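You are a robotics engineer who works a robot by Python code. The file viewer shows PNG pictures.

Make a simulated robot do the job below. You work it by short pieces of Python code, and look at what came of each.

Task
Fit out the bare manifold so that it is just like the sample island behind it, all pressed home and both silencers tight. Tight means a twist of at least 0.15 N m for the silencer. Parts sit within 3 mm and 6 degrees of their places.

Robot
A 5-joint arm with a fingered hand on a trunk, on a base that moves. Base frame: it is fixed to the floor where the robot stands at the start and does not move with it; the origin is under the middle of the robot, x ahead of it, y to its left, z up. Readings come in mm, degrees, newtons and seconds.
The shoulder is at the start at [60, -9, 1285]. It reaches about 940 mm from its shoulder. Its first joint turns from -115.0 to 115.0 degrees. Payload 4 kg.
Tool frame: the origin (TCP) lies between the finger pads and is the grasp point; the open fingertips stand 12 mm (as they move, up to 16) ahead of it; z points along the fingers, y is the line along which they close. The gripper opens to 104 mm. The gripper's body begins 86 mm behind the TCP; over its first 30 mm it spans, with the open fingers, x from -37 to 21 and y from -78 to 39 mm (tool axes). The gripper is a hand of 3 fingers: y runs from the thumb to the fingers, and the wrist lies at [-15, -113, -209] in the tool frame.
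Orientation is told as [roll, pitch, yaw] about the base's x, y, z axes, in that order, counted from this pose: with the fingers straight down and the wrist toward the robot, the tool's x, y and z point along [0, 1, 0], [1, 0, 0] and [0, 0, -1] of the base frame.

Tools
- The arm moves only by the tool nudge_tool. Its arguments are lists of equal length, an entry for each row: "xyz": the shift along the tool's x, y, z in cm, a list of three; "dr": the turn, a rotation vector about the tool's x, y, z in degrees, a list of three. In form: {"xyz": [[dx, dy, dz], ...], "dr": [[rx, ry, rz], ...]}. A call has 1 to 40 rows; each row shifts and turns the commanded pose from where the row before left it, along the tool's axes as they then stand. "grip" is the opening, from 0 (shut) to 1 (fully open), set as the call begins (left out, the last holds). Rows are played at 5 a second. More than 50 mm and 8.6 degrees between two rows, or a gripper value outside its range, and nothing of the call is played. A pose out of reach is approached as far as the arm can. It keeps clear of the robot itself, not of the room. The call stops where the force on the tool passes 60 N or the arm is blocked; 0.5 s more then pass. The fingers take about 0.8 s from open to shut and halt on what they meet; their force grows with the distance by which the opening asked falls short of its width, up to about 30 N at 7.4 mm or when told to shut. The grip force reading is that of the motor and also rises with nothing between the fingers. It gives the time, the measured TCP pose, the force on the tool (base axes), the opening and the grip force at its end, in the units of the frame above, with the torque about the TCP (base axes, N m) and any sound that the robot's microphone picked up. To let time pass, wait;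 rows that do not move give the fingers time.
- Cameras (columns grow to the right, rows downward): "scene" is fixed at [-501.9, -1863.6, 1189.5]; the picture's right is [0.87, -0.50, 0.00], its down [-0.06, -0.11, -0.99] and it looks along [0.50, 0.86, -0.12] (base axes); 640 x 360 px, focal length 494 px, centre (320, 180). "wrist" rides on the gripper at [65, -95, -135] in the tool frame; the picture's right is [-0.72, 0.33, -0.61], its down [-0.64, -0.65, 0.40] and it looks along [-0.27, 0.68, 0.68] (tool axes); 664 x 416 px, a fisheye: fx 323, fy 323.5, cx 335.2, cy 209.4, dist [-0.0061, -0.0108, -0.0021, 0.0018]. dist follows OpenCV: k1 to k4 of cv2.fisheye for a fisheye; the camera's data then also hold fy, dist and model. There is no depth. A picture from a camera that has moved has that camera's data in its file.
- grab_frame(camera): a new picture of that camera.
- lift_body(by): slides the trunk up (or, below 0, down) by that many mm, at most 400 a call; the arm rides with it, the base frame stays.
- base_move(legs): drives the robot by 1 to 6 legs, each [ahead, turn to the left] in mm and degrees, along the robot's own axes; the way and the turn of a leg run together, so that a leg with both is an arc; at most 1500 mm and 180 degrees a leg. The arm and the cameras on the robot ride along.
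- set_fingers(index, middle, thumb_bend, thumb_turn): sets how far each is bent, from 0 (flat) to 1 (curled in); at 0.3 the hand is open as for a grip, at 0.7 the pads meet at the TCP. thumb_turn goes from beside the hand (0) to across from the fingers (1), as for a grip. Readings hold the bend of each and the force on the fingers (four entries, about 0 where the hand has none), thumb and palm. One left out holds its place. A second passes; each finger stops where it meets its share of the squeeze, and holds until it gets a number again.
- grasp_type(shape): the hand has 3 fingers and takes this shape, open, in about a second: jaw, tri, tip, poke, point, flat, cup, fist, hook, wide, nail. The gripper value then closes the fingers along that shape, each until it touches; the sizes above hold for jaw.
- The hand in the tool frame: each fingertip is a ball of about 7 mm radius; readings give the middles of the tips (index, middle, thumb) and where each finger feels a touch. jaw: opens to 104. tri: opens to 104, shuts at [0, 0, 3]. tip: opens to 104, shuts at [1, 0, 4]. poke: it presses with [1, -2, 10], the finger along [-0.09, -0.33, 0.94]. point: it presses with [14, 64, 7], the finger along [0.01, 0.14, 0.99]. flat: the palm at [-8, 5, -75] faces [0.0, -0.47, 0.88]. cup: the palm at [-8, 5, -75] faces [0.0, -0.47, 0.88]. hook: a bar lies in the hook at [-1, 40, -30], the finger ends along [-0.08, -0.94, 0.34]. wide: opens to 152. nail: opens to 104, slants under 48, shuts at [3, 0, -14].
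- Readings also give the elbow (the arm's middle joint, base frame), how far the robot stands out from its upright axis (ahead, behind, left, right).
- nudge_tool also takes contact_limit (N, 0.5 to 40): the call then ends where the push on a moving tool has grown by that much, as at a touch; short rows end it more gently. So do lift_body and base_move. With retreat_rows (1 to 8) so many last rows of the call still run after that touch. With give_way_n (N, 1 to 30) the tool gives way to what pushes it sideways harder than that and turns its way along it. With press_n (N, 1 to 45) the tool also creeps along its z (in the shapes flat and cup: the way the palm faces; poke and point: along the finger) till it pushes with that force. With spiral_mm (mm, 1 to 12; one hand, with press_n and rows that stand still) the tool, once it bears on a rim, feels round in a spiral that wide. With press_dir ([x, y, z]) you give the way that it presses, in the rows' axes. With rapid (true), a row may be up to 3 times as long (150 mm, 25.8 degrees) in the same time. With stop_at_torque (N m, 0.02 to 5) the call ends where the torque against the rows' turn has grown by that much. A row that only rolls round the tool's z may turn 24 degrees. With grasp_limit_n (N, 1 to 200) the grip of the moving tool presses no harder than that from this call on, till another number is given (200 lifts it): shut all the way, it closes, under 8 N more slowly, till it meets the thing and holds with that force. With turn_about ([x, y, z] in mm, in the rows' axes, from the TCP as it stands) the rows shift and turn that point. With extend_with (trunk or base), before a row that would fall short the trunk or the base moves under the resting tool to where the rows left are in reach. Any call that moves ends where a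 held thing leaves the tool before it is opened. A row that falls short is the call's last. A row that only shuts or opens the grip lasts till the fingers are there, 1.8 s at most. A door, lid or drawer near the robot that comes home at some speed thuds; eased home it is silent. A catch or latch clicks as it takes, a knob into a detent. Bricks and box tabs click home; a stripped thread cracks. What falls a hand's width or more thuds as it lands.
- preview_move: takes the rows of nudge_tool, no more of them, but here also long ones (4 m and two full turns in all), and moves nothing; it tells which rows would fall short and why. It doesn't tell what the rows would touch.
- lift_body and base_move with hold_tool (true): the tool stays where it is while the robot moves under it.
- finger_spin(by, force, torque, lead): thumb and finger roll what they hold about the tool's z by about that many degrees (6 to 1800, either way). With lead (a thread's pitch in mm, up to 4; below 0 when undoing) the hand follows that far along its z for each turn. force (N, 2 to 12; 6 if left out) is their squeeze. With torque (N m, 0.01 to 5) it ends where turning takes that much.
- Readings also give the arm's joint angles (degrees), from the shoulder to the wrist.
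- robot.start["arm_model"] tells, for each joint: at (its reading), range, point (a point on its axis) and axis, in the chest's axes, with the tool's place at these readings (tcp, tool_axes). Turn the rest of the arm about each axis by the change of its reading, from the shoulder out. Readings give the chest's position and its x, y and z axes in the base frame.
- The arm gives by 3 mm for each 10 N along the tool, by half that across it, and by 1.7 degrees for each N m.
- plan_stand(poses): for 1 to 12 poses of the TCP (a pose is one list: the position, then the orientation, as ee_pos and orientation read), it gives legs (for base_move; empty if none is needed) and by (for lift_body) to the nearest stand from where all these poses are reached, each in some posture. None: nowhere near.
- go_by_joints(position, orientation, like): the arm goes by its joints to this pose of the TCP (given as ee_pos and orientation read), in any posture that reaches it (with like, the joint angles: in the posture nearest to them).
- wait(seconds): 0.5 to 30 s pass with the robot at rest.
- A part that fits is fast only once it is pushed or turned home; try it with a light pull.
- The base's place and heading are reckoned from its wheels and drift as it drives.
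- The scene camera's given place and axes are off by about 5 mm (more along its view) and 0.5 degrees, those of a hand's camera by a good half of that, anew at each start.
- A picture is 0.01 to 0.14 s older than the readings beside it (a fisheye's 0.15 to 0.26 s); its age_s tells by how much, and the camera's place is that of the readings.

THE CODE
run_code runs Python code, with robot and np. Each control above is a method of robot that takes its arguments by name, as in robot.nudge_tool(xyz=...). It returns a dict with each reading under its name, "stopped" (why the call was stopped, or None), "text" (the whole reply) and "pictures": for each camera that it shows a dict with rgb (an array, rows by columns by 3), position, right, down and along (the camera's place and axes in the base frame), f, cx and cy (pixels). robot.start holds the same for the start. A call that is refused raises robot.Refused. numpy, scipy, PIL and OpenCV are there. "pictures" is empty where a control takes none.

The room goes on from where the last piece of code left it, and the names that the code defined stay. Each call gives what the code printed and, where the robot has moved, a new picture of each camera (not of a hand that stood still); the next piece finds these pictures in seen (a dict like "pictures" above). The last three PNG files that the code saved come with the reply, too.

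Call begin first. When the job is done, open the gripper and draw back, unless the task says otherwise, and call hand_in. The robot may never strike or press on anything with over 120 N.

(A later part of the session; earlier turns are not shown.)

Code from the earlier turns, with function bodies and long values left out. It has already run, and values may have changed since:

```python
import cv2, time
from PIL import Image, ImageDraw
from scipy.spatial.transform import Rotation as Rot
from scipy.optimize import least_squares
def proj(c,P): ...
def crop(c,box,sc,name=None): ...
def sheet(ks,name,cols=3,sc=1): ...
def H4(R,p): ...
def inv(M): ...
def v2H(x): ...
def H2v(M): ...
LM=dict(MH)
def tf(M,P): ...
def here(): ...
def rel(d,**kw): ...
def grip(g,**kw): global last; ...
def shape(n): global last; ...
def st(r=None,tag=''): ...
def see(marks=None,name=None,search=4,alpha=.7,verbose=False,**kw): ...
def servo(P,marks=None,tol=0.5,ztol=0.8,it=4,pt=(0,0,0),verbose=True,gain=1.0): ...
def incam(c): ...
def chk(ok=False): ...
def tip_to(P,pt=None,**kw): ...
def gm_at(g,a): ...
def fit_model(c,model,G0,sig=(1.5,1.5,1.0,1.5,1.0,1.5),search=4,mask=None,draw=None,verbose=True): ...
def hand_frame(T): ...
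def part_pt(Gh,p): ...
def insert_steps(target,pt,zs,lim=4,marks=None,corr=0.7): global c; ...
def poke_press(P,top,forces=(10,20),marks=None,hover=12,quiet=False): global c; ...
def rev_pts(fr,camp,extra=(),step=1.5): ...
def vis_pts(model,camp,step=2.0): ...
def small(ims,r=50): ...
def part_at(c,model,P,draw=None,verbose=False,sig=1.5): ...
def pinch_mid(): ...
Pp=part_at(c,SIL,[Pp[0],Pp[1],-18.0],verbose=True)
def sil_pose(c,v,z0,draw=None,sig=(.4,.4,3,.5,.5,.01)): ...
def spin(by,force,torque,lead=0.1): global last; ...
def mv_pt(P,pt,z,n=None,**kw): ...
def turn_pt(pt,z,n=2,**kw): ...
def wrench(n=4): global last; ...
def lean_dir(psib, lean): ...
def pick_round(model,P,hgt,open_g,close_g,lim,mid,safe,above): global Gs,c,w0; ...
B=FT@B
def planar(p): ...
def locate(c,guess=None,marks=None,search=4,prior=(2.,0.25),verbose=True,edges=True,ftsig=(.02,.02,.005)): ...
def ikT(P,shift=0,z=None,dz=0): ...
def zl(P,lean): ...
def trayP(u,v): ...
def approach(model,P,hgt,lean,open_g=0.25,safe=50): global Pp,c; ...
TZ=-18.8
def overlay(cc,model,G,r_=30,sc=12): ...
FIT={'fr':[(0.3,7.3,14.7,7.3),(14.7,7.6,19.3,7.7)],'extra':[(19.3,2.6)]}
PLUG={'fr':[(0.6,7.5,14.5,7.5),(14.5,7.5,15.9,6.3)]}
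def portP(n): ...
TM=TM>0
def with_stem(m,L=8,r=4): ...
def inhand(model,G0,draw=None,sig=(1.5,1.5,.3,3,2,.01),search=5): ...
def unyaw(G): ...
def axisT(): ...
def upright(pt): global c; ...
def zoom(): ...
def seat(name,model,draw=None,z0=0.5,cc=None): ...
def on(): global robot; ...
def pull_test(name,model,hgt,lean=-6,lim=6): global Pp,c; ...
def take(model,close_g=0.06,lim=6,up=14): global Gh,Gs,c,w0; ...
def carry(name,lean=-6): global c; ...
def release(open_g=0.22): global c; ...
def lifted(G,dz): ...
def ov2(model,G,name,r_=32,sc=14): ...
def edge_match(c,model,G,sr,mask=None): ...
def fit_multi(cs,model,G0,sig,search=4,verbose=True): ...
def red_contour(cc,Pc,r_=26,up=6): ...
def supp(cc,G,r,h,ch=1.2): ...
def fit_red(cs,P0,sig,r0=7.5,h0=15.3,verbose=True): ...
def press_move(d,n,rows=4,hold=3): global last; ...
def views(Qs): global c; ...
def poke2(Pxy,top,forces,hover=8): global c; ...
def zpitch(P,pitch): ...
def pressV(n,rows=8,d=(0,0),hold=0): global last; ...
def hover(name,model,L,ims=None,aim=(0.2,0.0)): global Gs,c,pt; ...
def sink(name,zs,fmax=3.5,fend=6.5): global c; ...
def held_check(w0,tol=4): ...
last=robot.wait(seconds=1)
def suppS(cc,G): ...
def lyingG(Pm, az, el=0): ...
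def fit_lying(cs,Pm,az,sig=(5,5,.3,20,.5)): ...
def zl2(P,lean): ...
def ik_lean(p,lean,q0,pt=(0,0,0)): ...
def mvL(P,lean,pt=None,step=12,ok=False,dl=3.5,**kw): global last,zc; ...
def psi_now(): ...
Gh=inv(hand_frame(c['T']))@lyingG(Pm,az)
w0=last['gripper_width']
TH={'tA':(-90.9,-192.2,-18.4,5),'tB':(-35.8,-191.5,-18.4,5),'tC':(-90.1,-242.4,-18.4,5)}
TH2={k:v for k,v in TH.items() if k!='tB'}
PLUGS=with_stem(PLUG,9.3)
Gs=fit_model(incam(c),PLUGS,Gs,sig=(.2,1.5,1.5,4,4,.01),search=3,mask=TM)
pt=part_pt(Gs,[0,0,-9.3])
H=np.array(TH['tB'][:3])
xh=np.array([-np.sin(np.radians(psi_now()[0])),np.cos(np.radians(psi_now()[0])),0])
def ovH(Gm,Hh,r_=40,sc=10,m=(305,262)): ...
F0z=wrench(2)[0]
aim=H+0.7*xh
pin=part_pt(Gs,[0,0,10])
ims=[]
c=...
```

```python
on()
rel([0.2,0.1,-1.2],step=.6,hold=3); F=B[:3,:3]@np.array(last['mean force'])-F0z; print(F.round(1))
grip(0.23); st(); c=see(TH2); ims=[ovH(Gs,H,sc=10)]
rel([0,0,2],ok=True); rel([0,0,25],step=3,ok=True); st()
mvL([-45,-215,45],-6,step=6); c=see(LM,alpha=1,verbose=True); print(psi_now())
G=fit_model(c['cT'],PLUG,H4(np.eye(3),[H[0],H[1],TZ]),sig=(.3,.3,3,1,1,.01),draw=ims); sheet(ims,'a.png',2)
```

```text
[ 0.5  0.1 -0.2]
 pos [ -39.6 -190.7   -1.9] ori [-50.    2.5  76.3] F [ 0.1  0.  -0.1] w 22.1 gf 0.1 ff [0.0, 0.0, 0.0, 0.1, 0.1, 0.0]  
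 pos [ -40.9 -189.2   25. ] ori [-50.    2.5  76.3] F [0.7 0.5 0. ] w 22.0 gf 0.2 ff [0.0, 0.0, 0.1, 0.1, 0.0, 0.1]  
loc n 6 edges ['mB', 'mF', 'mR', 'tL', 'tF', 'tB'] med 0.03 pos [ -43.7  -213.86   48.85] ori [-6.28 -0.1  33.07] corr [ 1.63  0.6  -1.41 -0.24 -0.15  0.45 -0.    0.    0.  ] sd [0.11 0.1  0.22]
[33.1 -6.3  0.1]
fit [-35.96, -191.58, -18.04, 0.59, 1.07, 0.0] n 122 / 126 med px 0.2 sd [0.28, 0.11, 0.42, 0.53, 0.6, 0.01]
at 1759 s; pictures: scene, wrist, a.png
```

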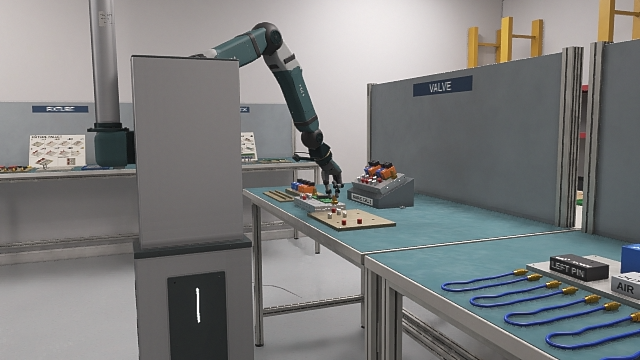

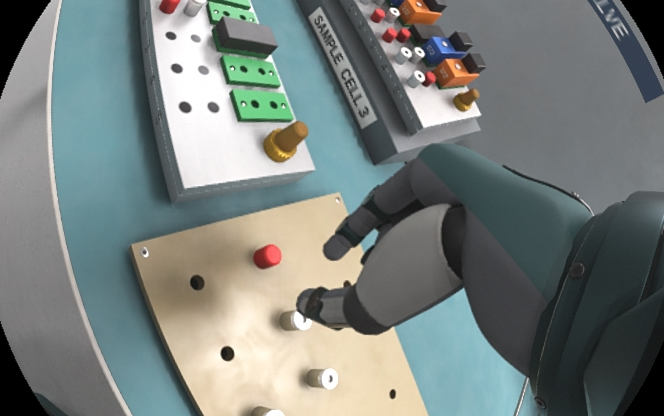

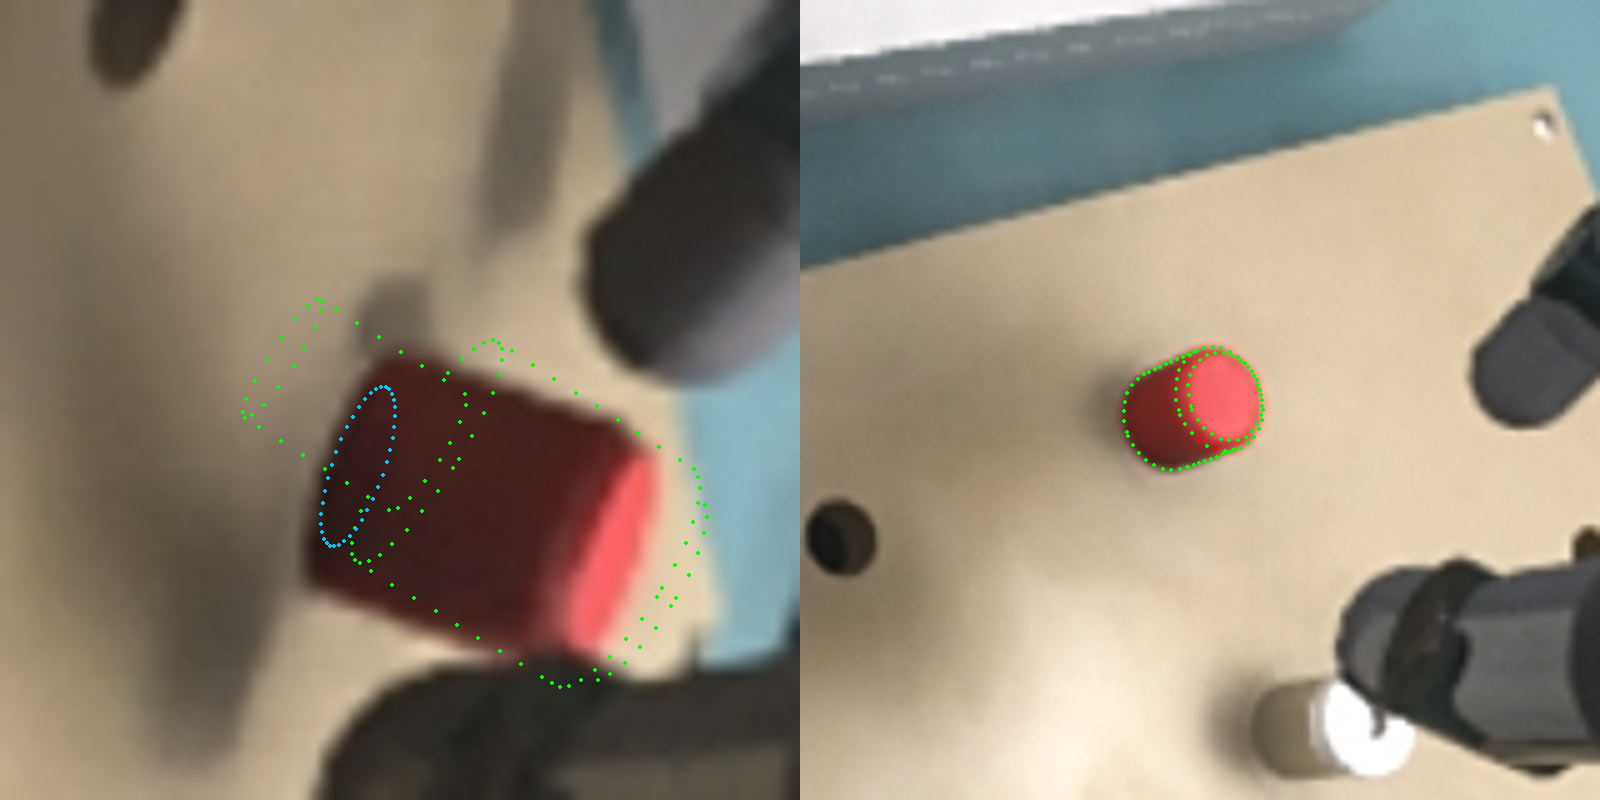

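```python
on()
LS=9.2; PLUGS=with_stem(PLUG,LS); FITS=with_stem(FIT,LS); mid=np.array([-0.1,0.2,3.5])
def approach(model,P,hgt,lean,open_g=0.25,safe=50,sh='tip',pm=None):
    global c,Pp
    pm=mid if pm is None else pm
    if last['shape']!=sh: shape(sh)
    if abs(last['gripper_width']-open_g*104)>3: grip(open_g)
    if here()[2,3]<safe-3: rel([0,0,safe-here()[2,3]],step=10)
    mvL([P[0],P[1],safe-4],lean,pt=pm,step=25); c=see(LM,search=5,alpha=1); ims=[None]
    Pp=part_at(c,model,P,sig=3); print('part',Pp.round(2),'nominal',P.round(2))
    tip_to(Pp+[0,0,36],pt=pm,step=10); c=servo(Pp+[0,0,36],LM,tol=.8,ztol=2,pt=pm,verbose=False); Pp=part_at(c,model,Pp); print('part',Pp.round(2))
    tip_to(Pp+[0,0,hgt+1.2],pt=pm,step=3,contact_limit=3)
    c=servo(Pp+[0,0,hgt],LM,tol=.4,ztol=.6,pt=pm,gain=.7,verbose=False,it=6)
    Pp=part_at(c,model,Pp,draw=ims,verbose=True); print('mid-part',(tf(c['T'],pm)-Pp).round(2),psi_now())
    return ims[1]
def take(model,close_g=0.06,lim=4,top=8):
    global c,Gh,Gs,w0
    Gh=unyaw(inv(hand_frame(c['T']))@H4(np.eye(3),Pp)); print('in hand before',H2v(Gh).round(2))
    grip(close_g,grasp_limit_n=lim); st(); chk(); w0=last['gripper_width']
    rel([0,0,12],step=1.5); held_check(w0)
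    Gs=Gh.copy(); rel([0,0,top-tf(here(),part_pt(Gs,[0,0,-LS]))[2]],step=3); held_check(w0)
def carry(name,lean,zt=8,step=5,via=None):
    global c
    Pt=portP(name); p=part_pt(Gs,[0,0,-LS])
    for W in (via or [])+[Pt[:2]]:
        mvL([W[0],W[1],zt],lean,pt=p,step=step); held_check(w0)
    c=see(LM,alpha=1)
im=approach(PLUG,np.array([-35.9,-191.55,TZ]),12,-12,safe=48); take(PLUG,top=9)
carry('r3',-12,zt=12,via=[(-55,-130)]); ims=[None]; Gs=inhand(PLUGS,lifted(Gs,0.4),draw=ims); print('axis',np.degrees(axisT()[:2]).round(1),'pinch',part_pt(Gs,[0,0,11.5]).round(1),psi_now()); sheet([im,ims[1]],'a.png',2); st()
```

```text
part [ -35.14 -191.69  -18.8 ] nominal [ -35.9  -191.55  -18.8 ]
part [ -35.24 -191.68  -18.8 ]
fit [-35.05, -191.65, -18.8, 0.0, -0.0, 0.0] n 109 / 114 med px 0.3 sd [0.09, 0.06, 0.01, 0.01, 0.01, 0.01]
mid-part [-1.1  -0.11 11.89] [ 42.5 -12.2   0.1]
in hand before [  1.07   1.78 -15.27  12.25   0.12   0.  ]
 pos [ -37.  -191.4   -3.4] ori [-12.   -0.2  42.5] F [0.1 0.  0. ] w 9.7 gf 4.0 ff [5.1, 0.0, 0.1, 0.0, 4.4, 0.0]  {'touch': [[0.4, 6.9, 3.6], None, [-0.9, -9.2, 2.5]]}
fit [0.25, 1.99, -14.82, 13.03, -0.78, -0.1] n 70 / 127 med px 0.29 sd [0.14, 0.13, 0.05, 0.46, 0.57, 0.01]
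axis [ 0.4 -1. ] pinch [-0.6  0.1  3.6] [ 56.6 -12.1  -0.2]
 pos [-49.1  -1.3  37.4] ori [-12.    0.2  56.6] F [-0.1 -0.  -0.1] w 8.0 gf 3.8 ff [4.8, 0.0, 0.1, 0.0, 4.7, 0.1]  {'touch': [[0.6, 7.0, 3.7], None, [-0.8, -9.4, 3.3]]}
at 1786 s; pictures: scene, wrist, a.png
```

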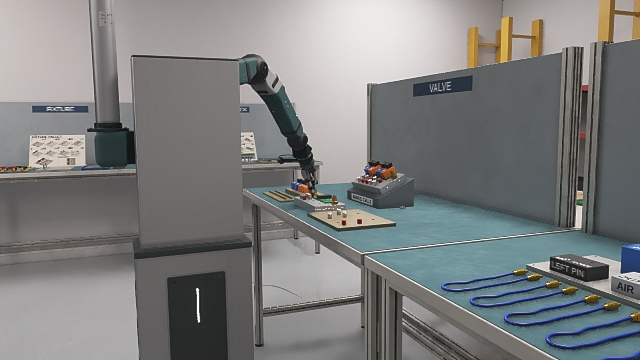

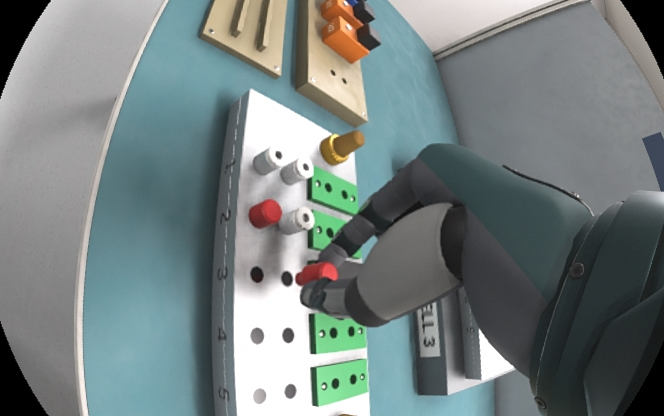

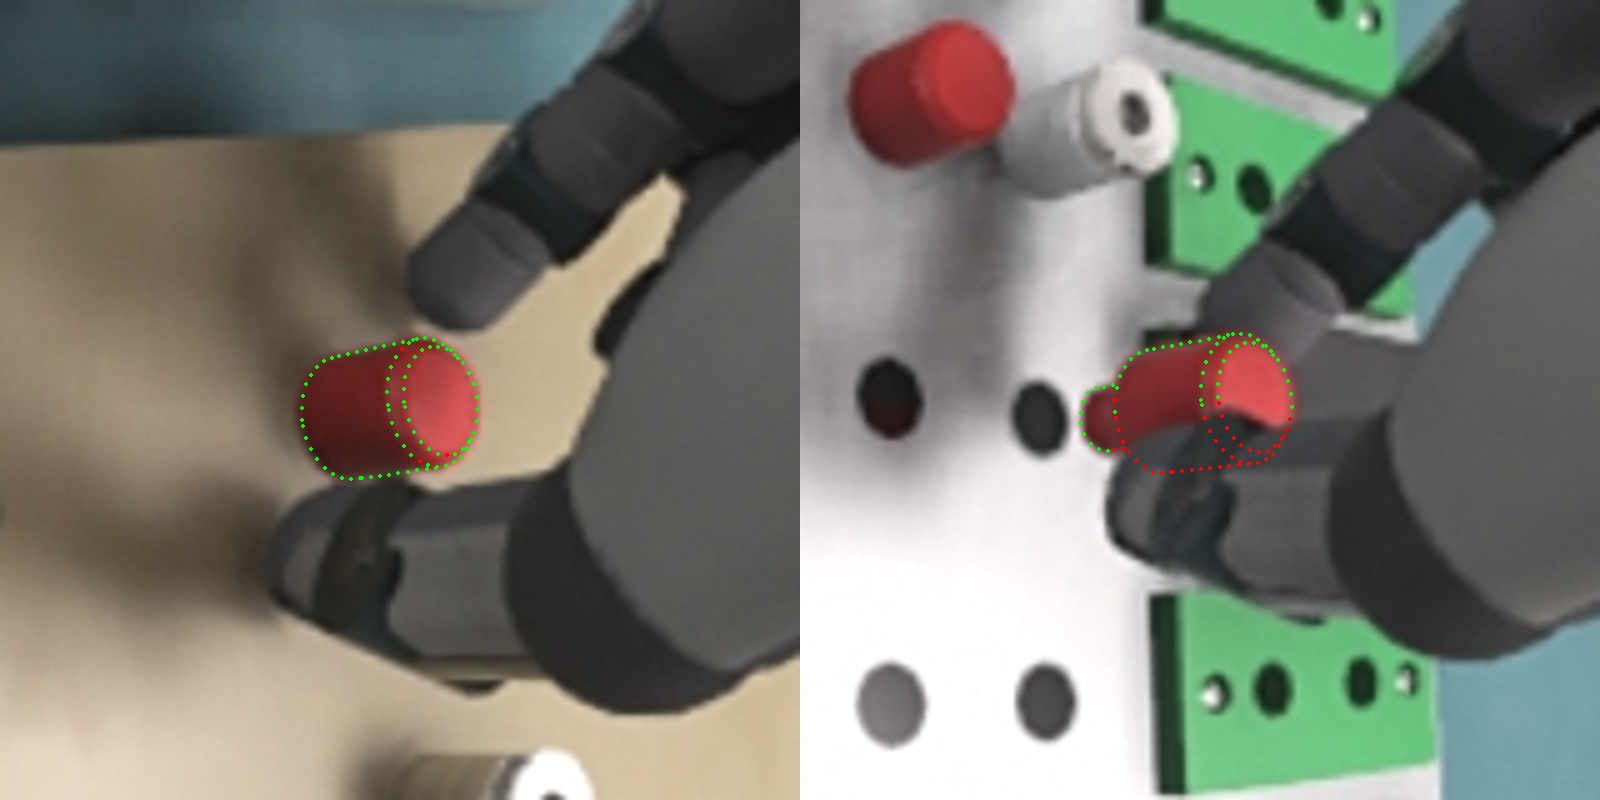

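```python
on()
def aim_at(name,aim=(0.1,0.0)):
    global c,pt
    P=portP(name); LM.pop(name,None); pt=part_pt(Gs,[0,0,-LS])
    e=P+[aim[0],aim[1],4]-tf(c['T'],pt); rel(e,step=2.5)
    c=servo(P+[aim[0],aim[1],2.0],LM,tol=.4,ztol=1,pt=pt,gain=.6,verbose=False); print('  tip',(tf(c['T'],pt)-P).round(2),'psi',psi_now(),'axis',np.degrees(axisT()[:2]).round(1))
aim_at('r3'); ims=[ov2(PLUGS,Gs,'r3',sc=10)]
r=sink('r3',[0.3,-1.5,-3.5,-5.5,-7.5,-8.6,-9.5,-10.5,-11],fmax=2.2,fend=4.5); print(r); st(); ims.append(ov2(PLUGS,Gs,'r3',sc=10)); sheet(ims,'a.png',2)
```

```text
tip [-0.44  0.12  2.7 ] psi [ 56.7 -12.1  -0.2] axis [ 0.4 -1. ]
  tip [-0.23, 0.18, 1.27] F [-0.2 -0.3 -0.2] w 8.0 None
  tip [-0.06, 0.07, -1.16] F [-0.  -0.1  0.4] w 8.0 None
  tip [-0.58, 0.5, -2.62] F [-0.   0.3  2.2] w 8.1 None
stop
 pos [-48.7   0.7  21.5] ori [-12.    0.1  56.6] F [ 0.1 -0.2  2.6] w 8.1 gf 5.2 ff [5.4, 0.0, 0.0, 0.0, 4.8, 0.0]  {'touch': [[1.5, 6.7, 4.4], None, [-0.4, -9.0, 3.1]]}
at 1797 s; pictures: scene, wrist, a.png
```

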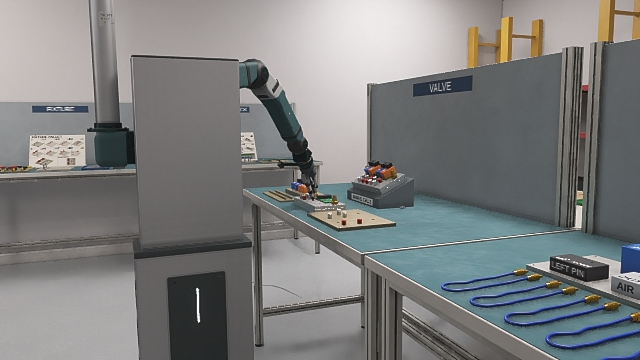

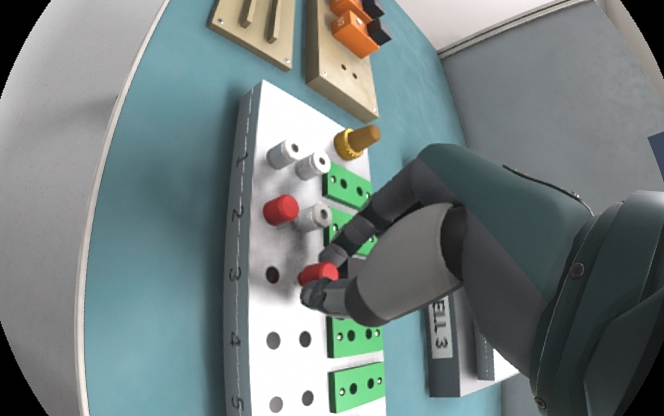

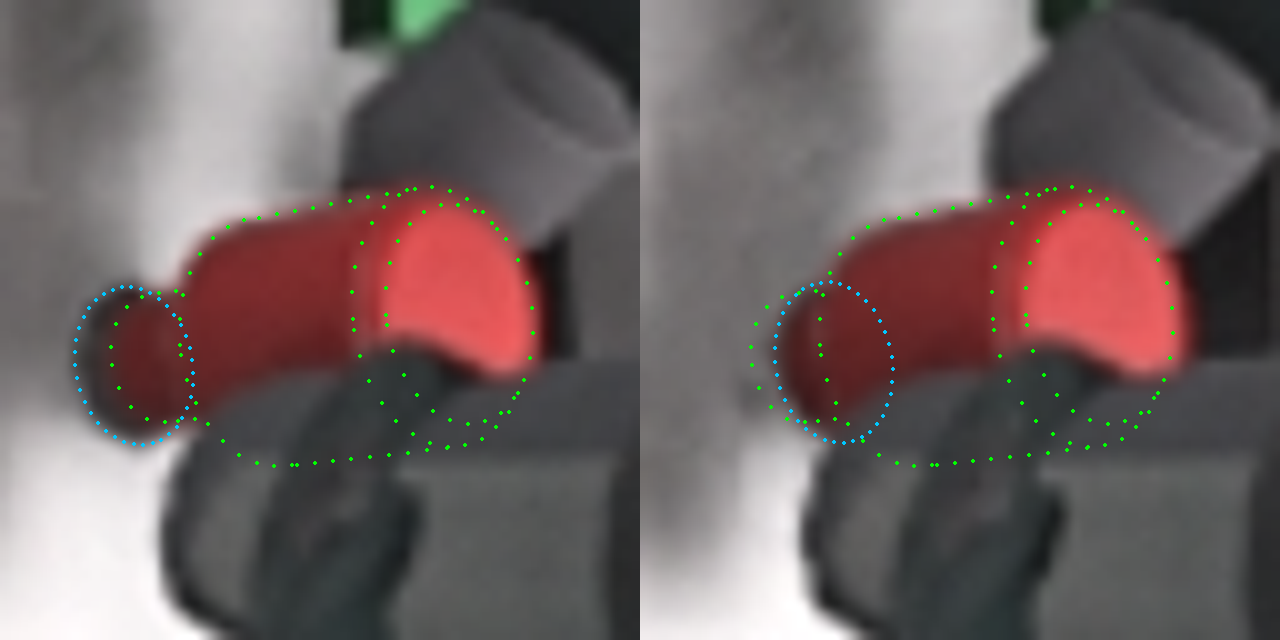

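```python
on()
P=portP('r3'); rel([0,0,2.2],step=1,hold=3); F0z=wrench(2)[0]; print(F0z.round(1)); LOG=[]
for ax_,ay_ in [(0.3,-0.1),(0.8,0.3),(0.4,-0.7),(-0.3,-0.5),(1.0,-0.3),(0.3,0.7)]:
    c=see(LM); p=tf(c['T'],pt); e=P+[ax_,ay_,-1.0]-p; rel(e*[.8,.8,1],step=1,hold=1); c=see(LM); p0=tf(c['T'],pt)-P
    rel([0,0,-3.6-p0[2]],step=.7,hold=3); F=B[:3,:3]@np.array(last['mean force'])-F0z; c=see(LM); p=tf(c['T'],pt)-P
    print(p0.round(2),'->',p.round(2),F.round(1),last['grip_force'])
    if (F[2]<1.2 and p[2]<-2.8) or last['grip_force']<1.5: break
    rel([0,0,2.2],step=1)
c=see(LM); sheet([ov2(PLUGS,Gs,'r3',sc=10)],'a.png',1); st()
```

```text
[0.5 0.8 1.1]
[ 0.51 -0.14 -1.18] -> [ 0.48 -0.37 -2.18] [ 0.2 -0.   0.8] 3.3
[ 1.25 -0.25 -0.93] -> [ 1.1  -0.13 -2.5 ] [-0.5 -1.   1.5] 3.9
[ 0.05 -1.22 -0.22] -> [ 0.06 -0.4  -2.61] [0.  0.  1.3] 3.9
[-0.11 -0.71 -0.38] -> [ 0.32 -0.66 -2.26] [-0.2 -0.2  1.3] 4.2
[ 0.49 -0.36 -0.93] -> [ 0.51 -0.55 -2.11] [-0.4 -0.4  0.7] 4.1
[ 0.64 -0.28 -0.93] -> [-0.21  0.11 -2.84] [ 0.  -0.9  1.9] 4.1
 pos [-48.2   0.3  21.6] ori [-11.9   0.1  56.6] F [ 0.5 -0.1  0.9] w 8.1 gf 4.2 ff [5.1, 0.1, 0.0, 0.0, 4.9, 0.0]  {'touch': [[0.5, 7.4, 4.1], None, [0.1, -9.0, 3.2]]}
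at 1828 s; pictures: scene, wrist, a.png
```

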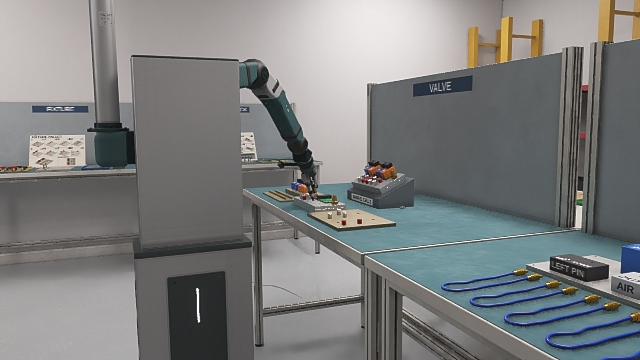

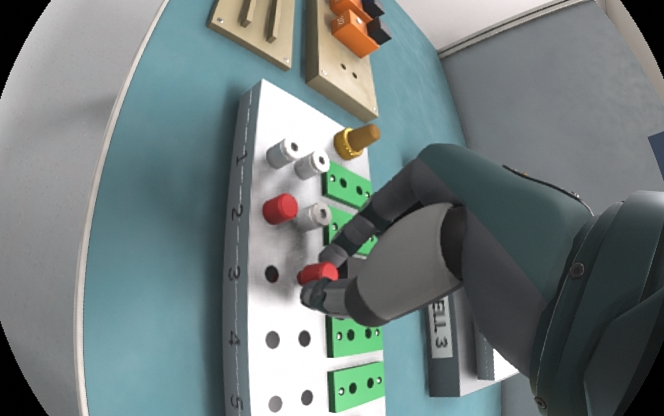

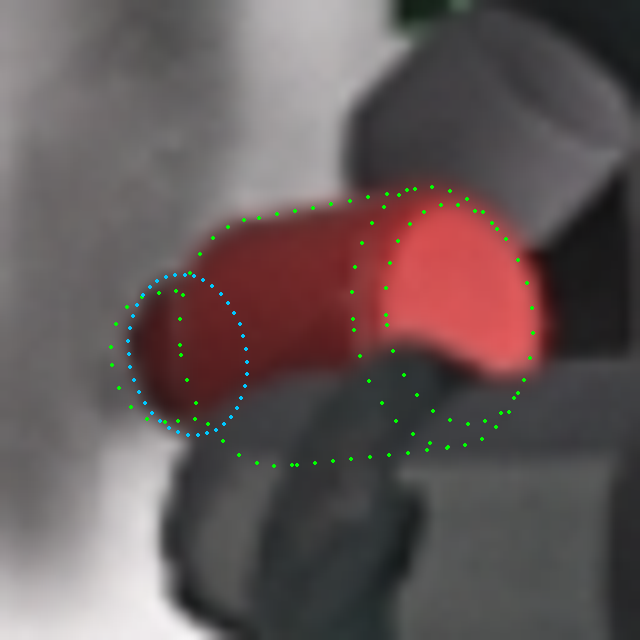

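```python
on()
rel([0,0,4],step=1); rel([0,0,10],step=2.5); held_check(w0); c=see(LM,alpha=1); ims=[None]
Gs=inhand(PLUGS,lifted(Gs,0.4),draw=ims); pt=part_pt(Gs,[0,0,-LS]); print('axis',np.degrees(axisT()[:2]).round(1),'pinch',part_pt(Gs,[0,0,11.5]).round(1),'tip',pt.round(2))
F0z=wrench(3)[0]; rel(P+[0,0,3]-tf(c['T'],pt),step=2.5); done=False
for ax_,ay_ in [(0.0,0.0),(0.6,0.0),(-0.6,0.0),(0,-0.6),(0,0.6),(0.6,0.6)]:
    c=servo(P+[ax_,ay_,1.2],LM,tol=.35,ztol=.7,pt=pt,gain=.6,verbose=False,it=3); p0=tf(c['T'],pt)-P
    rel([0,0,-1.8-p0[2]],step=.7,hold=2); c=see(LM); p1=tf(c['T'],pt)-P; F1=B[:3,:3]@np.array(last['mean force'])-F0z
    rel([0,0,-3.2-p1[2]],step=.7,hold=3); F=B[:3,:3]@np.array(last['mean force'])-F0z; c=see(LM); p=tf(c['T'],pt)-P
    print(p0.round(2),'->',p1.round(2),F1.round(1),'->',p.round(2),F.round(1),last['grip_force'])
    if (F[2]<1.1 and p[2]<-2.5) or last['grip_force']<1.5: done=True; break
    rel([0,0,5],step=1)
c=see(LM); sheet([ims[1],ov2(PLUGS,Gs,'r3',r_=40,sc=10)],'a.png',2); st()
```

```text
fit [-0.57, 3.08, -14.15, 21.7, 3.31, 0.46] n 60 / 123 med px 0.35 sd [0.18, 0.19, 0.05, 0.64, 0.7, 0.01]
axis [ 9.9 -2.3] pinch [-1.2  0.1  3.5] tip [ 6.48 -1.1  22.68]
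[ 0.1  -0.31  1.72] -> [ 0.14 -0.41 -0.47] [-0.8  0.4  4. ] -> [ 0.18 -0.77 -1.16] [-0.5  1.3  5.2] 3.7
[0.49 0.01 1.23] -> [ 1.29 -0.31 -0.47] [-0.2  0.1  2.4] -> [ 1.44 -0.13 -1.2 ] [-1.  -0.3  6. ] 3.8
[-0.48  0.44  1.15] -> [-0.22  0.65 -0.92] [-0.2 -0.2  2.2] -> [-0.66  0.28 -1.7 ] [-0.7  0.7  5.7] 4.2
[-0.43 -0.66  1.06] -> [-0.12 -0.17 -0.96] [-0.3 -0.1  2.5] -> [ 0.41  0.04 -1.83] [-1.  -0.   5.6] 3.2
[-1.06  0.8   1.67] -> [-0.67 -0.02 -2.42] [0.1 1.  0.6] -> [ 0.57  0.11 -3.36] [-0.5 -0.2  1.6] 4.0
[-0.2   1.39  2.19] -> [ 0.76  2.32 -1.65] [-0.5  0.3  3.7] -> [ 1.13  1.52 -2.22] [-0.6  0.4  4.8] 3.9
 pos [-44.5   1.2  24.3] ori [-12.1   0.2  56.5] F [ 0.1 -0.3  0.1] w 8.2 gf 4.0 ff [4.8, 0.1, 0.0, 0.0, 4.6, 0.0]  {'touch': [[0.5, 6.0, 3.7], None, [0.0, -8.8, 2.9]]}
at 1884 s; pictures: scene, wrist, a.png
```

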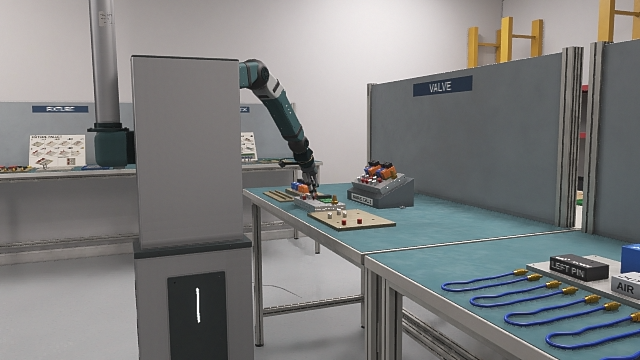

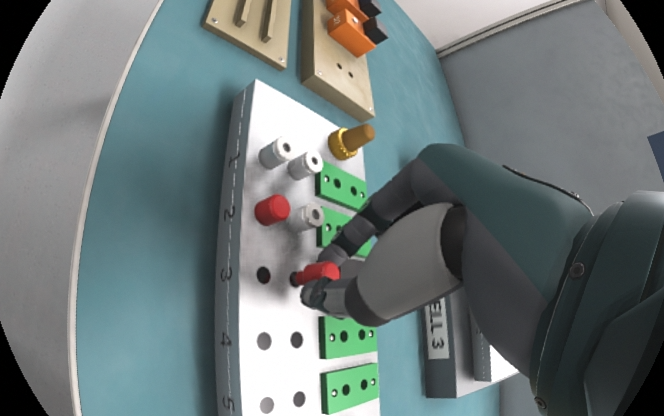

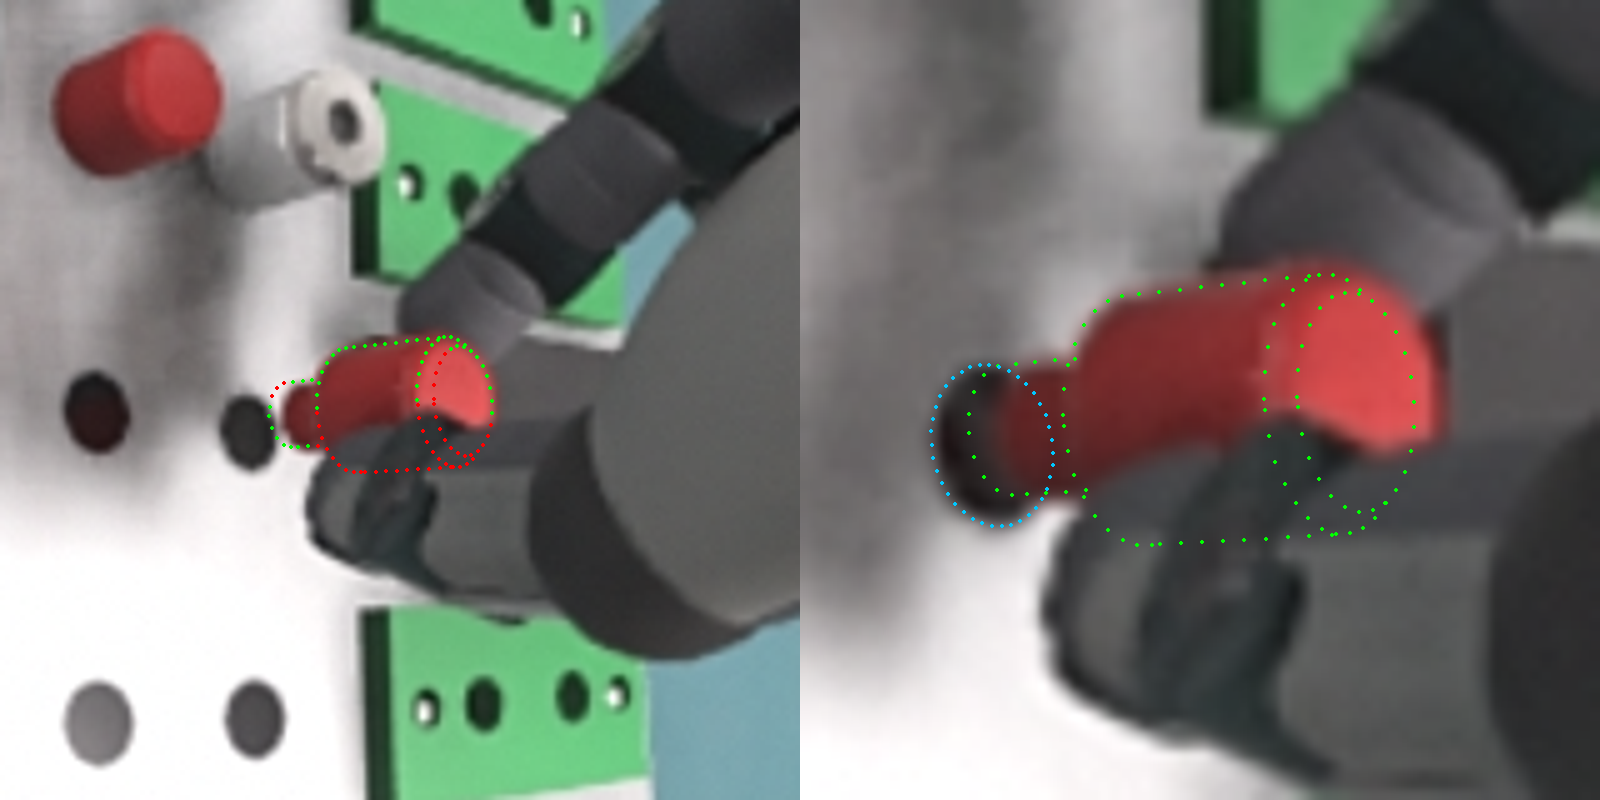

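```python
on()
def inhand_red(G0,draw=None,sig=(1.5,1.5,.05,4,3,.01),verbose=True):
    cc=dict(incam(c)); a=cc['rgb'].astype(np.float32); g=np.clip(((a[...,0]-a[...,1])/(a[...,0]+a[...,1]+10)-0.02)/0.33,0,1)
    sil={'fr':[(-LS,3.9,0.3,3.9),(0.3,7.45,14.6,7.45),(14.6,7.45,15.9,6.3)]}
    c2=dict(cc); c2['rgb']=(np.repeat(g[...,None],3,2)*200).astype(np.uint8); x=np.zeros(6); sig=np.array(sig,float)
    for it,(im_,sr) in enumerate(((c2,5),(c2,2.5),(cc,1.2))):
        G=G0@v2H(x); Pm_,tg,nn=edge_match(im_,sil,G,sr,TM)
        uv=proj(cc,tf(G,Pm_)); s=lambda q:cv2.remap(g,np.float32(q[None,:,0]),np.float32(q[None,:,1]),cv2.INTER_LINEAR)[0]
        ok=np.abs(s(tg+2*nn)-s(tg-2*nn))>0.45; Pm_,tg,nn=Pm_[ok],tg[ok],nn[ok]
        def f(x):
            r=((proj(cc,tf(G0@v2H(x),Pm_))-tg)*nn).sum(1)/.3; return np.r_[np.sign(r)*np.sqrt(np.log1p((r/2)**2)),x/sig]
        so=least_squares(f,x); x=so.x
        if verbose and it: print('  red fit',it,H2v(G0@v2H(x)).round(2).tolist(),'n',len(Pm_),'med',np.median(np.abs(so.fun[:-6])*.6).round(2))
    G=G0@v2H(x)
    if draw is not None: draw.append(overlay(cc,PLUGS,G,r_=40,sc=10))
    return G
rel([-6,-16,14],step=3); held_check(w0); c=see(LM,alpha=1); ims=[]
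G0=H4(Rot.from_euler('xy',[13.5,0],degrees=True).as_matrix(),[0.0,2.0,-13.6])
Gs=inhand_red(G0,ims); pt=part_pt(Gs,[0,0,-LS]); print('axis',np.degrees(axisT()[:2]).round(1),'pinch',part_pt(Gs,[0,0,10.3]).round(1),'tip',pt.round(2)); st()
G2=inhand(PLUGS,Gs,search=2); ims.append(overlay(incam(c),PLUGS,G2,r_=40,sc=10)); sheet(ims,'a.png',2)
```

```text
red fit 1 [0.75, 1.94, -13.61, 13.49, 1.2, 0.14] n 53 med 0.25
  red fit 2 [0.46, 2.15, -13.56, 13.67, -0.18, -0.02] n 50 med 0.25
axis [ 1.1 -0.8] pinch [-0.3  0.4  3.6] tip [ 4.32  0.48 22.5 ]
 pos [-49.9 -14.8  38.4] ori [-12.1  -0.1  56. ] F [-0.1  0.1 -0.2] w 8.2 gf 3.3 ff [4.8, 0.0, 0.0, 0.0, 4.6, 0.1]  {'touch': [[1.2, 6.2, 4.1], None, [-0.4, -9.6, 3.0]]}
fit [0.36, 2.06, -13.53, 16.05, 0.34, 0.04] n 69 / 125 med px 0.34 sd [0.14, 0.14, 0.05, 0.5, 0.61, 0.01]
at 1886 s; pictures: scene, wrist, a.png
```

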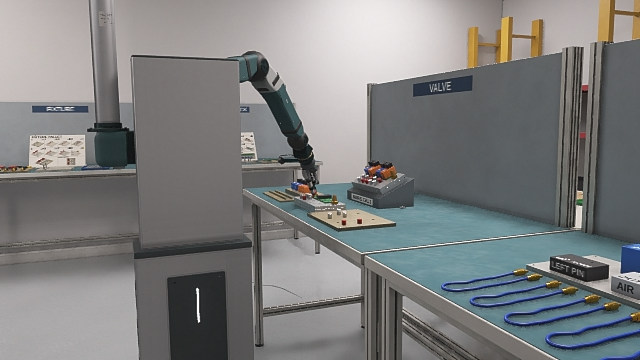

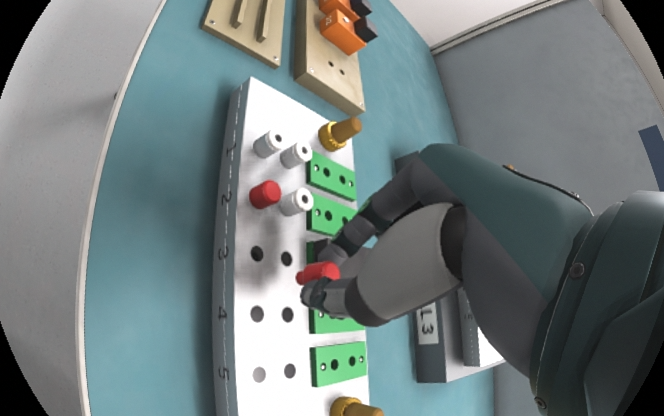

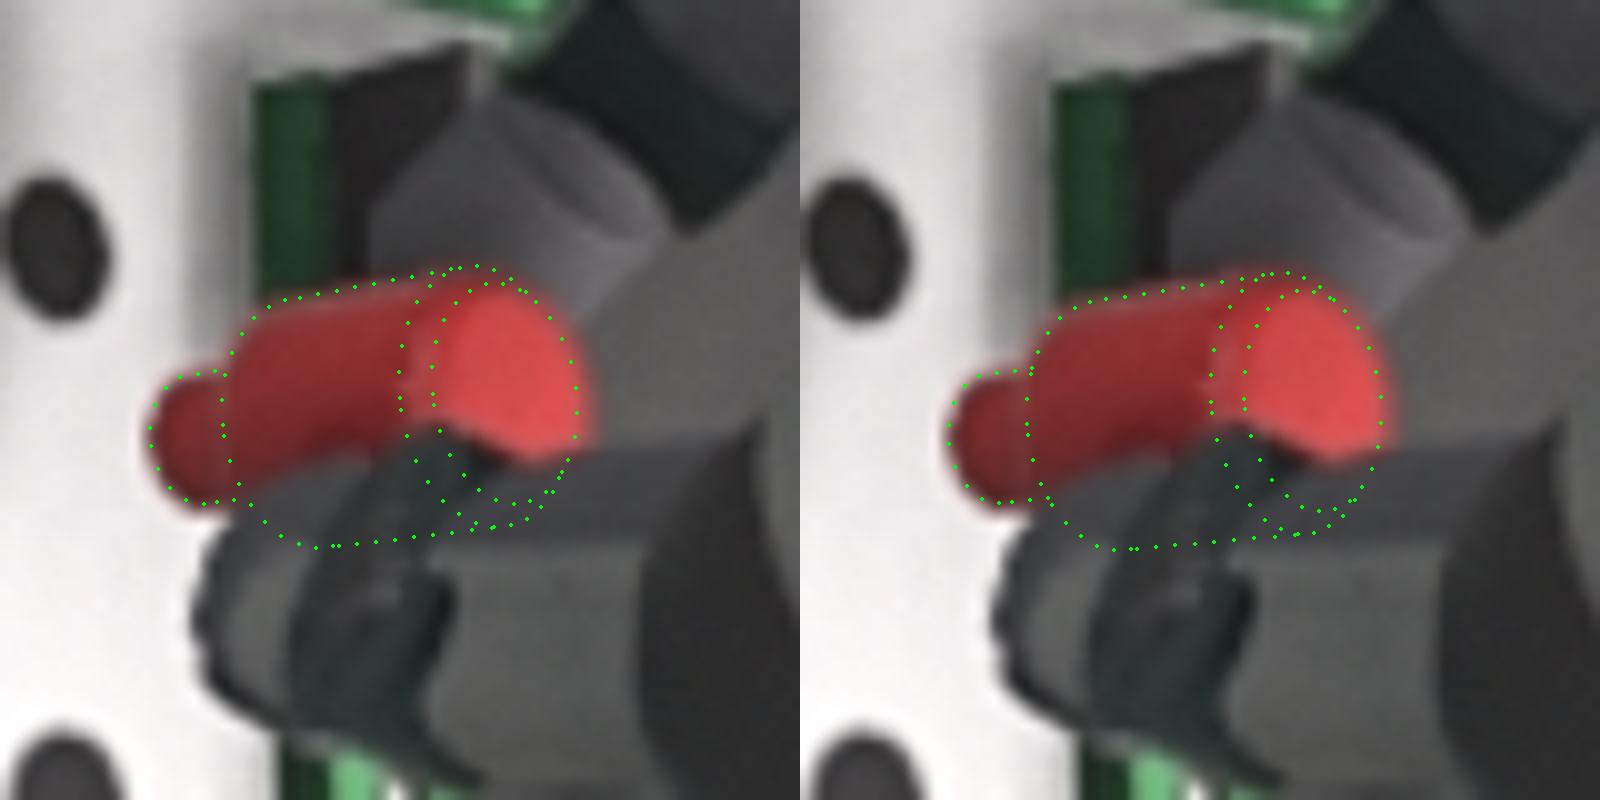

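```python
on()
Gs=lifted(Gs,-0.5); pt=part_pt(Gs,[0,0,-LS]); e=P-tf(c['T'],pt); rel([e[0],e[1],0],step=3); c=see(LM); aim_at('r3',(0,0)); F0z=wrench(3)[0]
def body_pose(P,z0,draw=None):
    # pose of the plug's body with its stem kept on the port's axis at the mouth
    cc=c['cT']; a=cc['rgb'].astype(np.float32); g=np.clip(((a[...,0]-a[...,1])/(a[...,0]+a[...,1]+10)-0.02)/0.33,0,1)
    c2=dict(cc); c2['rgb']=(np.repeat(g[...,None],3,2)*200).astype(np.uint8); sil={'fr':[(0.3,7.45,14.6,7.45),(14.6,7.45,15.9,6.3)]}
    def mk(x): return H4(np.eye(3),P+[x[3],x[4],-1.5])@v2H(np.r_[0,0,0,x[1],x[2],0])@H4(np.eye(3),[0,0,z0+1.5+x[0]])
    x=np.zeros(5)
    for im_,sr in ((c2,5),(c2,2.5),(cc,1.2)):
        G=mk(x); Pm_,tg,nn=edge_match(im_,sil,G,sr,TM); s=lambda q:cv2.remap(g,np.float32(q[None,:,0]),np.float32(q[None,:,1]),cv2.INTER_LINEAR)[0]
        ok=np.abs(s(tg+2*nn)-s(tg-2*nn))>0.45; Pm_,tg,nn=Pm_[ok],tg[ok],nn[ok]
        def f(x):
            r=((proj(cc,tf(mk(x),Pm_))-tg)*nn).sum(1)/.3; return np.r_[np.sign(r)*np.sqrt(np.log1p((r/2)**2)),x/np.array([3,5,5,.15,.15])]
        x=least_squares(f,x).x
    G=mk(x)
    if draw is not None: draw.append(overlay(cc,PLUG,G,r_=32,sc=8))
    return round(z0+x[0],1),np.degrees(G[:2,2]).round(1)
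ims=[]
for z in (0,-1.5,-3,-4.2,-5.4,-6.6):
    p=tf(c['T'],pt)-P; e=np.where(np.abs(p[:2])>.4,-p[:2]*.5,0); rel([e[0],e[1],z-p[2]],step=.7,hold=3); F=B[:3,:3]@np.array(last['mean force'])-F0z; c=see(LM); p=tf(c['T'],pt)-P
    print(p.round(2),F.round(1),last['grip_force'],'base z, tilt',body_pose(P,p[2]+LS,ims))
    if F[2]>4 or last['grip_force']<1.5: break
while len(ims)%3: ims.append(ims[-1])
sheet(ims,'a.png',3)
```

```text
tip [-0.36  0.22  2.99] psi [ 57.  -12.3  -0.2] axis [ 1.1 -0.7]
[ 0.5   0.26 -0.6 ] [-0.2  0.  -0.2] 4.0 base z, tilt (np.float64(10.5), array([-2.2, -1.4]))
[ 0.06 -0.59 -1.4 ] [0.4 0.1 0.1] 4.1 base z, tilt (np.float64(11.5), array([-6.5, -4.3]))
[-0.42  0.57 -1.78] [ 0.2 -0.2  1.7] 3.6 base z, tilt (np.float64(9.6), array([-4.2, -0.5]))
[ 0.05  0.46 -2.51] [ 0.2 -0.1  3.6] 4.0 base z, tilt (np.float64(9.2), array([-0.9,  1.7]))
[ 0.75  0.58 -6.91] [1.1 0.  1.5] 3.6 base z, tilt (np.float64(4.7), array([-8.7,  1.3]))
[ 0.85  0.91 -6.79] [ 0.6 -0.6  1.3] 2.8 base z, tilt (np.float64(3.4), array([-4.9,  2.8]))
at 1904 s; pictures: scene, wrist, a.png
```

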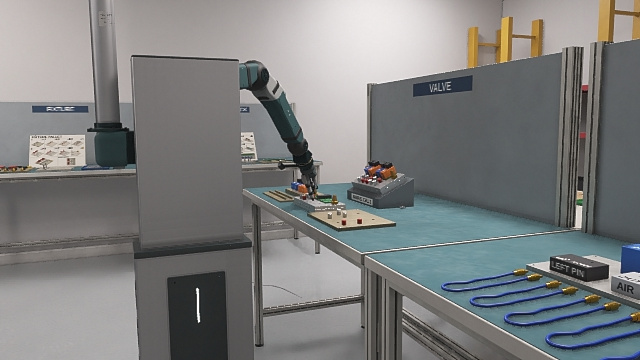

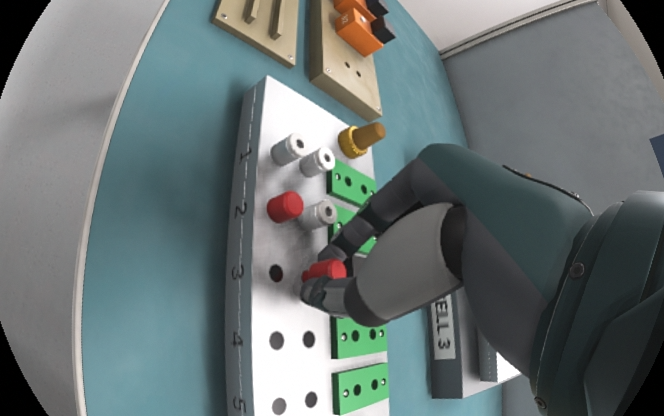

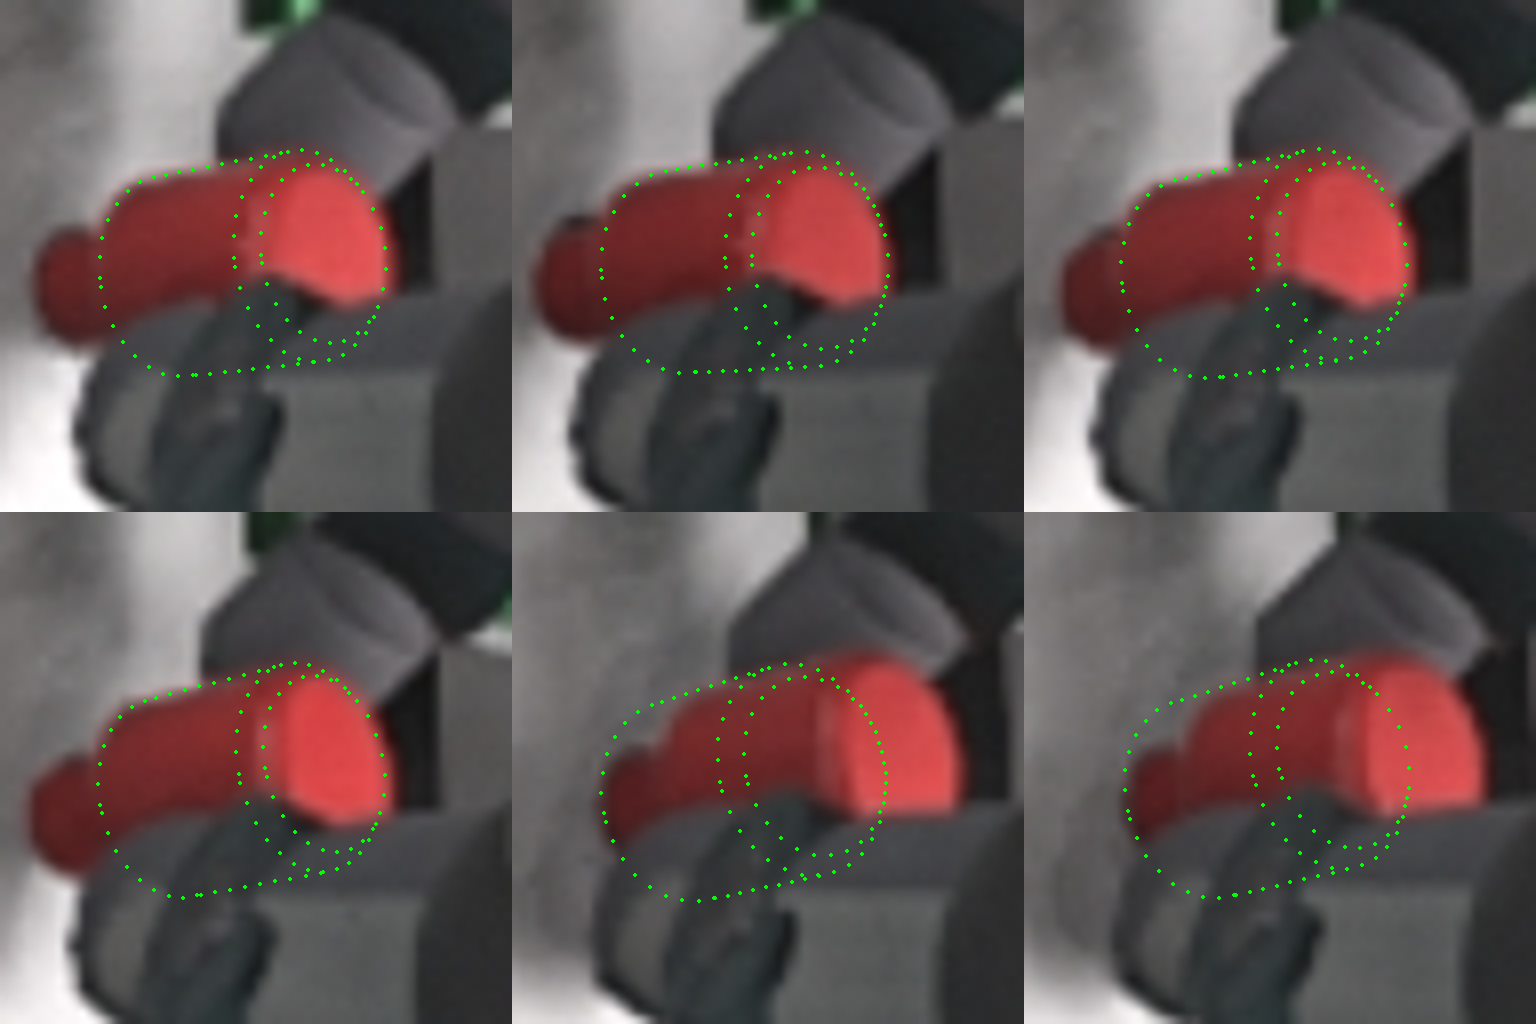

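```python
on()
cT0=c['T'].copy(); print('TCP at contact',cT0[:3,3].round(2))
rel([0,0,4],step=1); rel([-5,-12,12],step=2.5); st(); held_check(w0); c=see(LM,alpha=1); ims=[]
G0=H4(Rot.from_euler('xy',[16,5],degrees=True).as_matrix(),[0.0,1.0,-8.3])
Gs=inhand_red(G0,ims,sig=(2,2,.05,8,8,.01)); Gs=inhand_red(Gs,ims,sig=(2,2,.05,8,8,.01)); pt=part_pt(Gs,[0,0,-LS]); print('axis',np.degrees(axisT()[:2]).round(1),'pinch',part_pt(Gs,[0,0,5]).round(1),'tip',pt.round(2),'tip at contact',(tf(cT0,pt)-P).round(2))
sheet(ims,'a.png',2)
```

```text
TCP at contact [-47.48   0.82  16.56]
 pos [-53.6 -12.4  31.6] ori [-12.1   0.2  56.5] F [ 0.2 -0.1  0. ] w 8.6 gf 3.5 ff [4.3, 0.1, 0.1, 0.1, 4.2, 0.1]  {'touch': [[1.3, 6.2, 4.5], None, [0.4, -8.3, 2.7]]}
  red fit 1 [0.21, 1.22, -8.25, 13.33, -0.27, -1.32] n 51 med 0.33
  red fit 2 [-0.18, 1.6, -8.11, 14.04, -0.84, -1.43] n 49 med 0.33
  red fit 1 [0.13, 1.27, -8.19, 13.42, -0.12, -1.35] n 52 med 0.33
  red fit 2 [-0.21, 1.6, -8.11, 14.0, -0.97, -1.45] n 49 med 0.26
axis [ 0.8 -1.7] pinch [ 0.4 -0.3  3.3] tip [ 3.82 -0.03 17.04] tip at contact [-0.44  0.78 -0.9 ]
at 1908 s; pictures: scene, wrist, a.png
```

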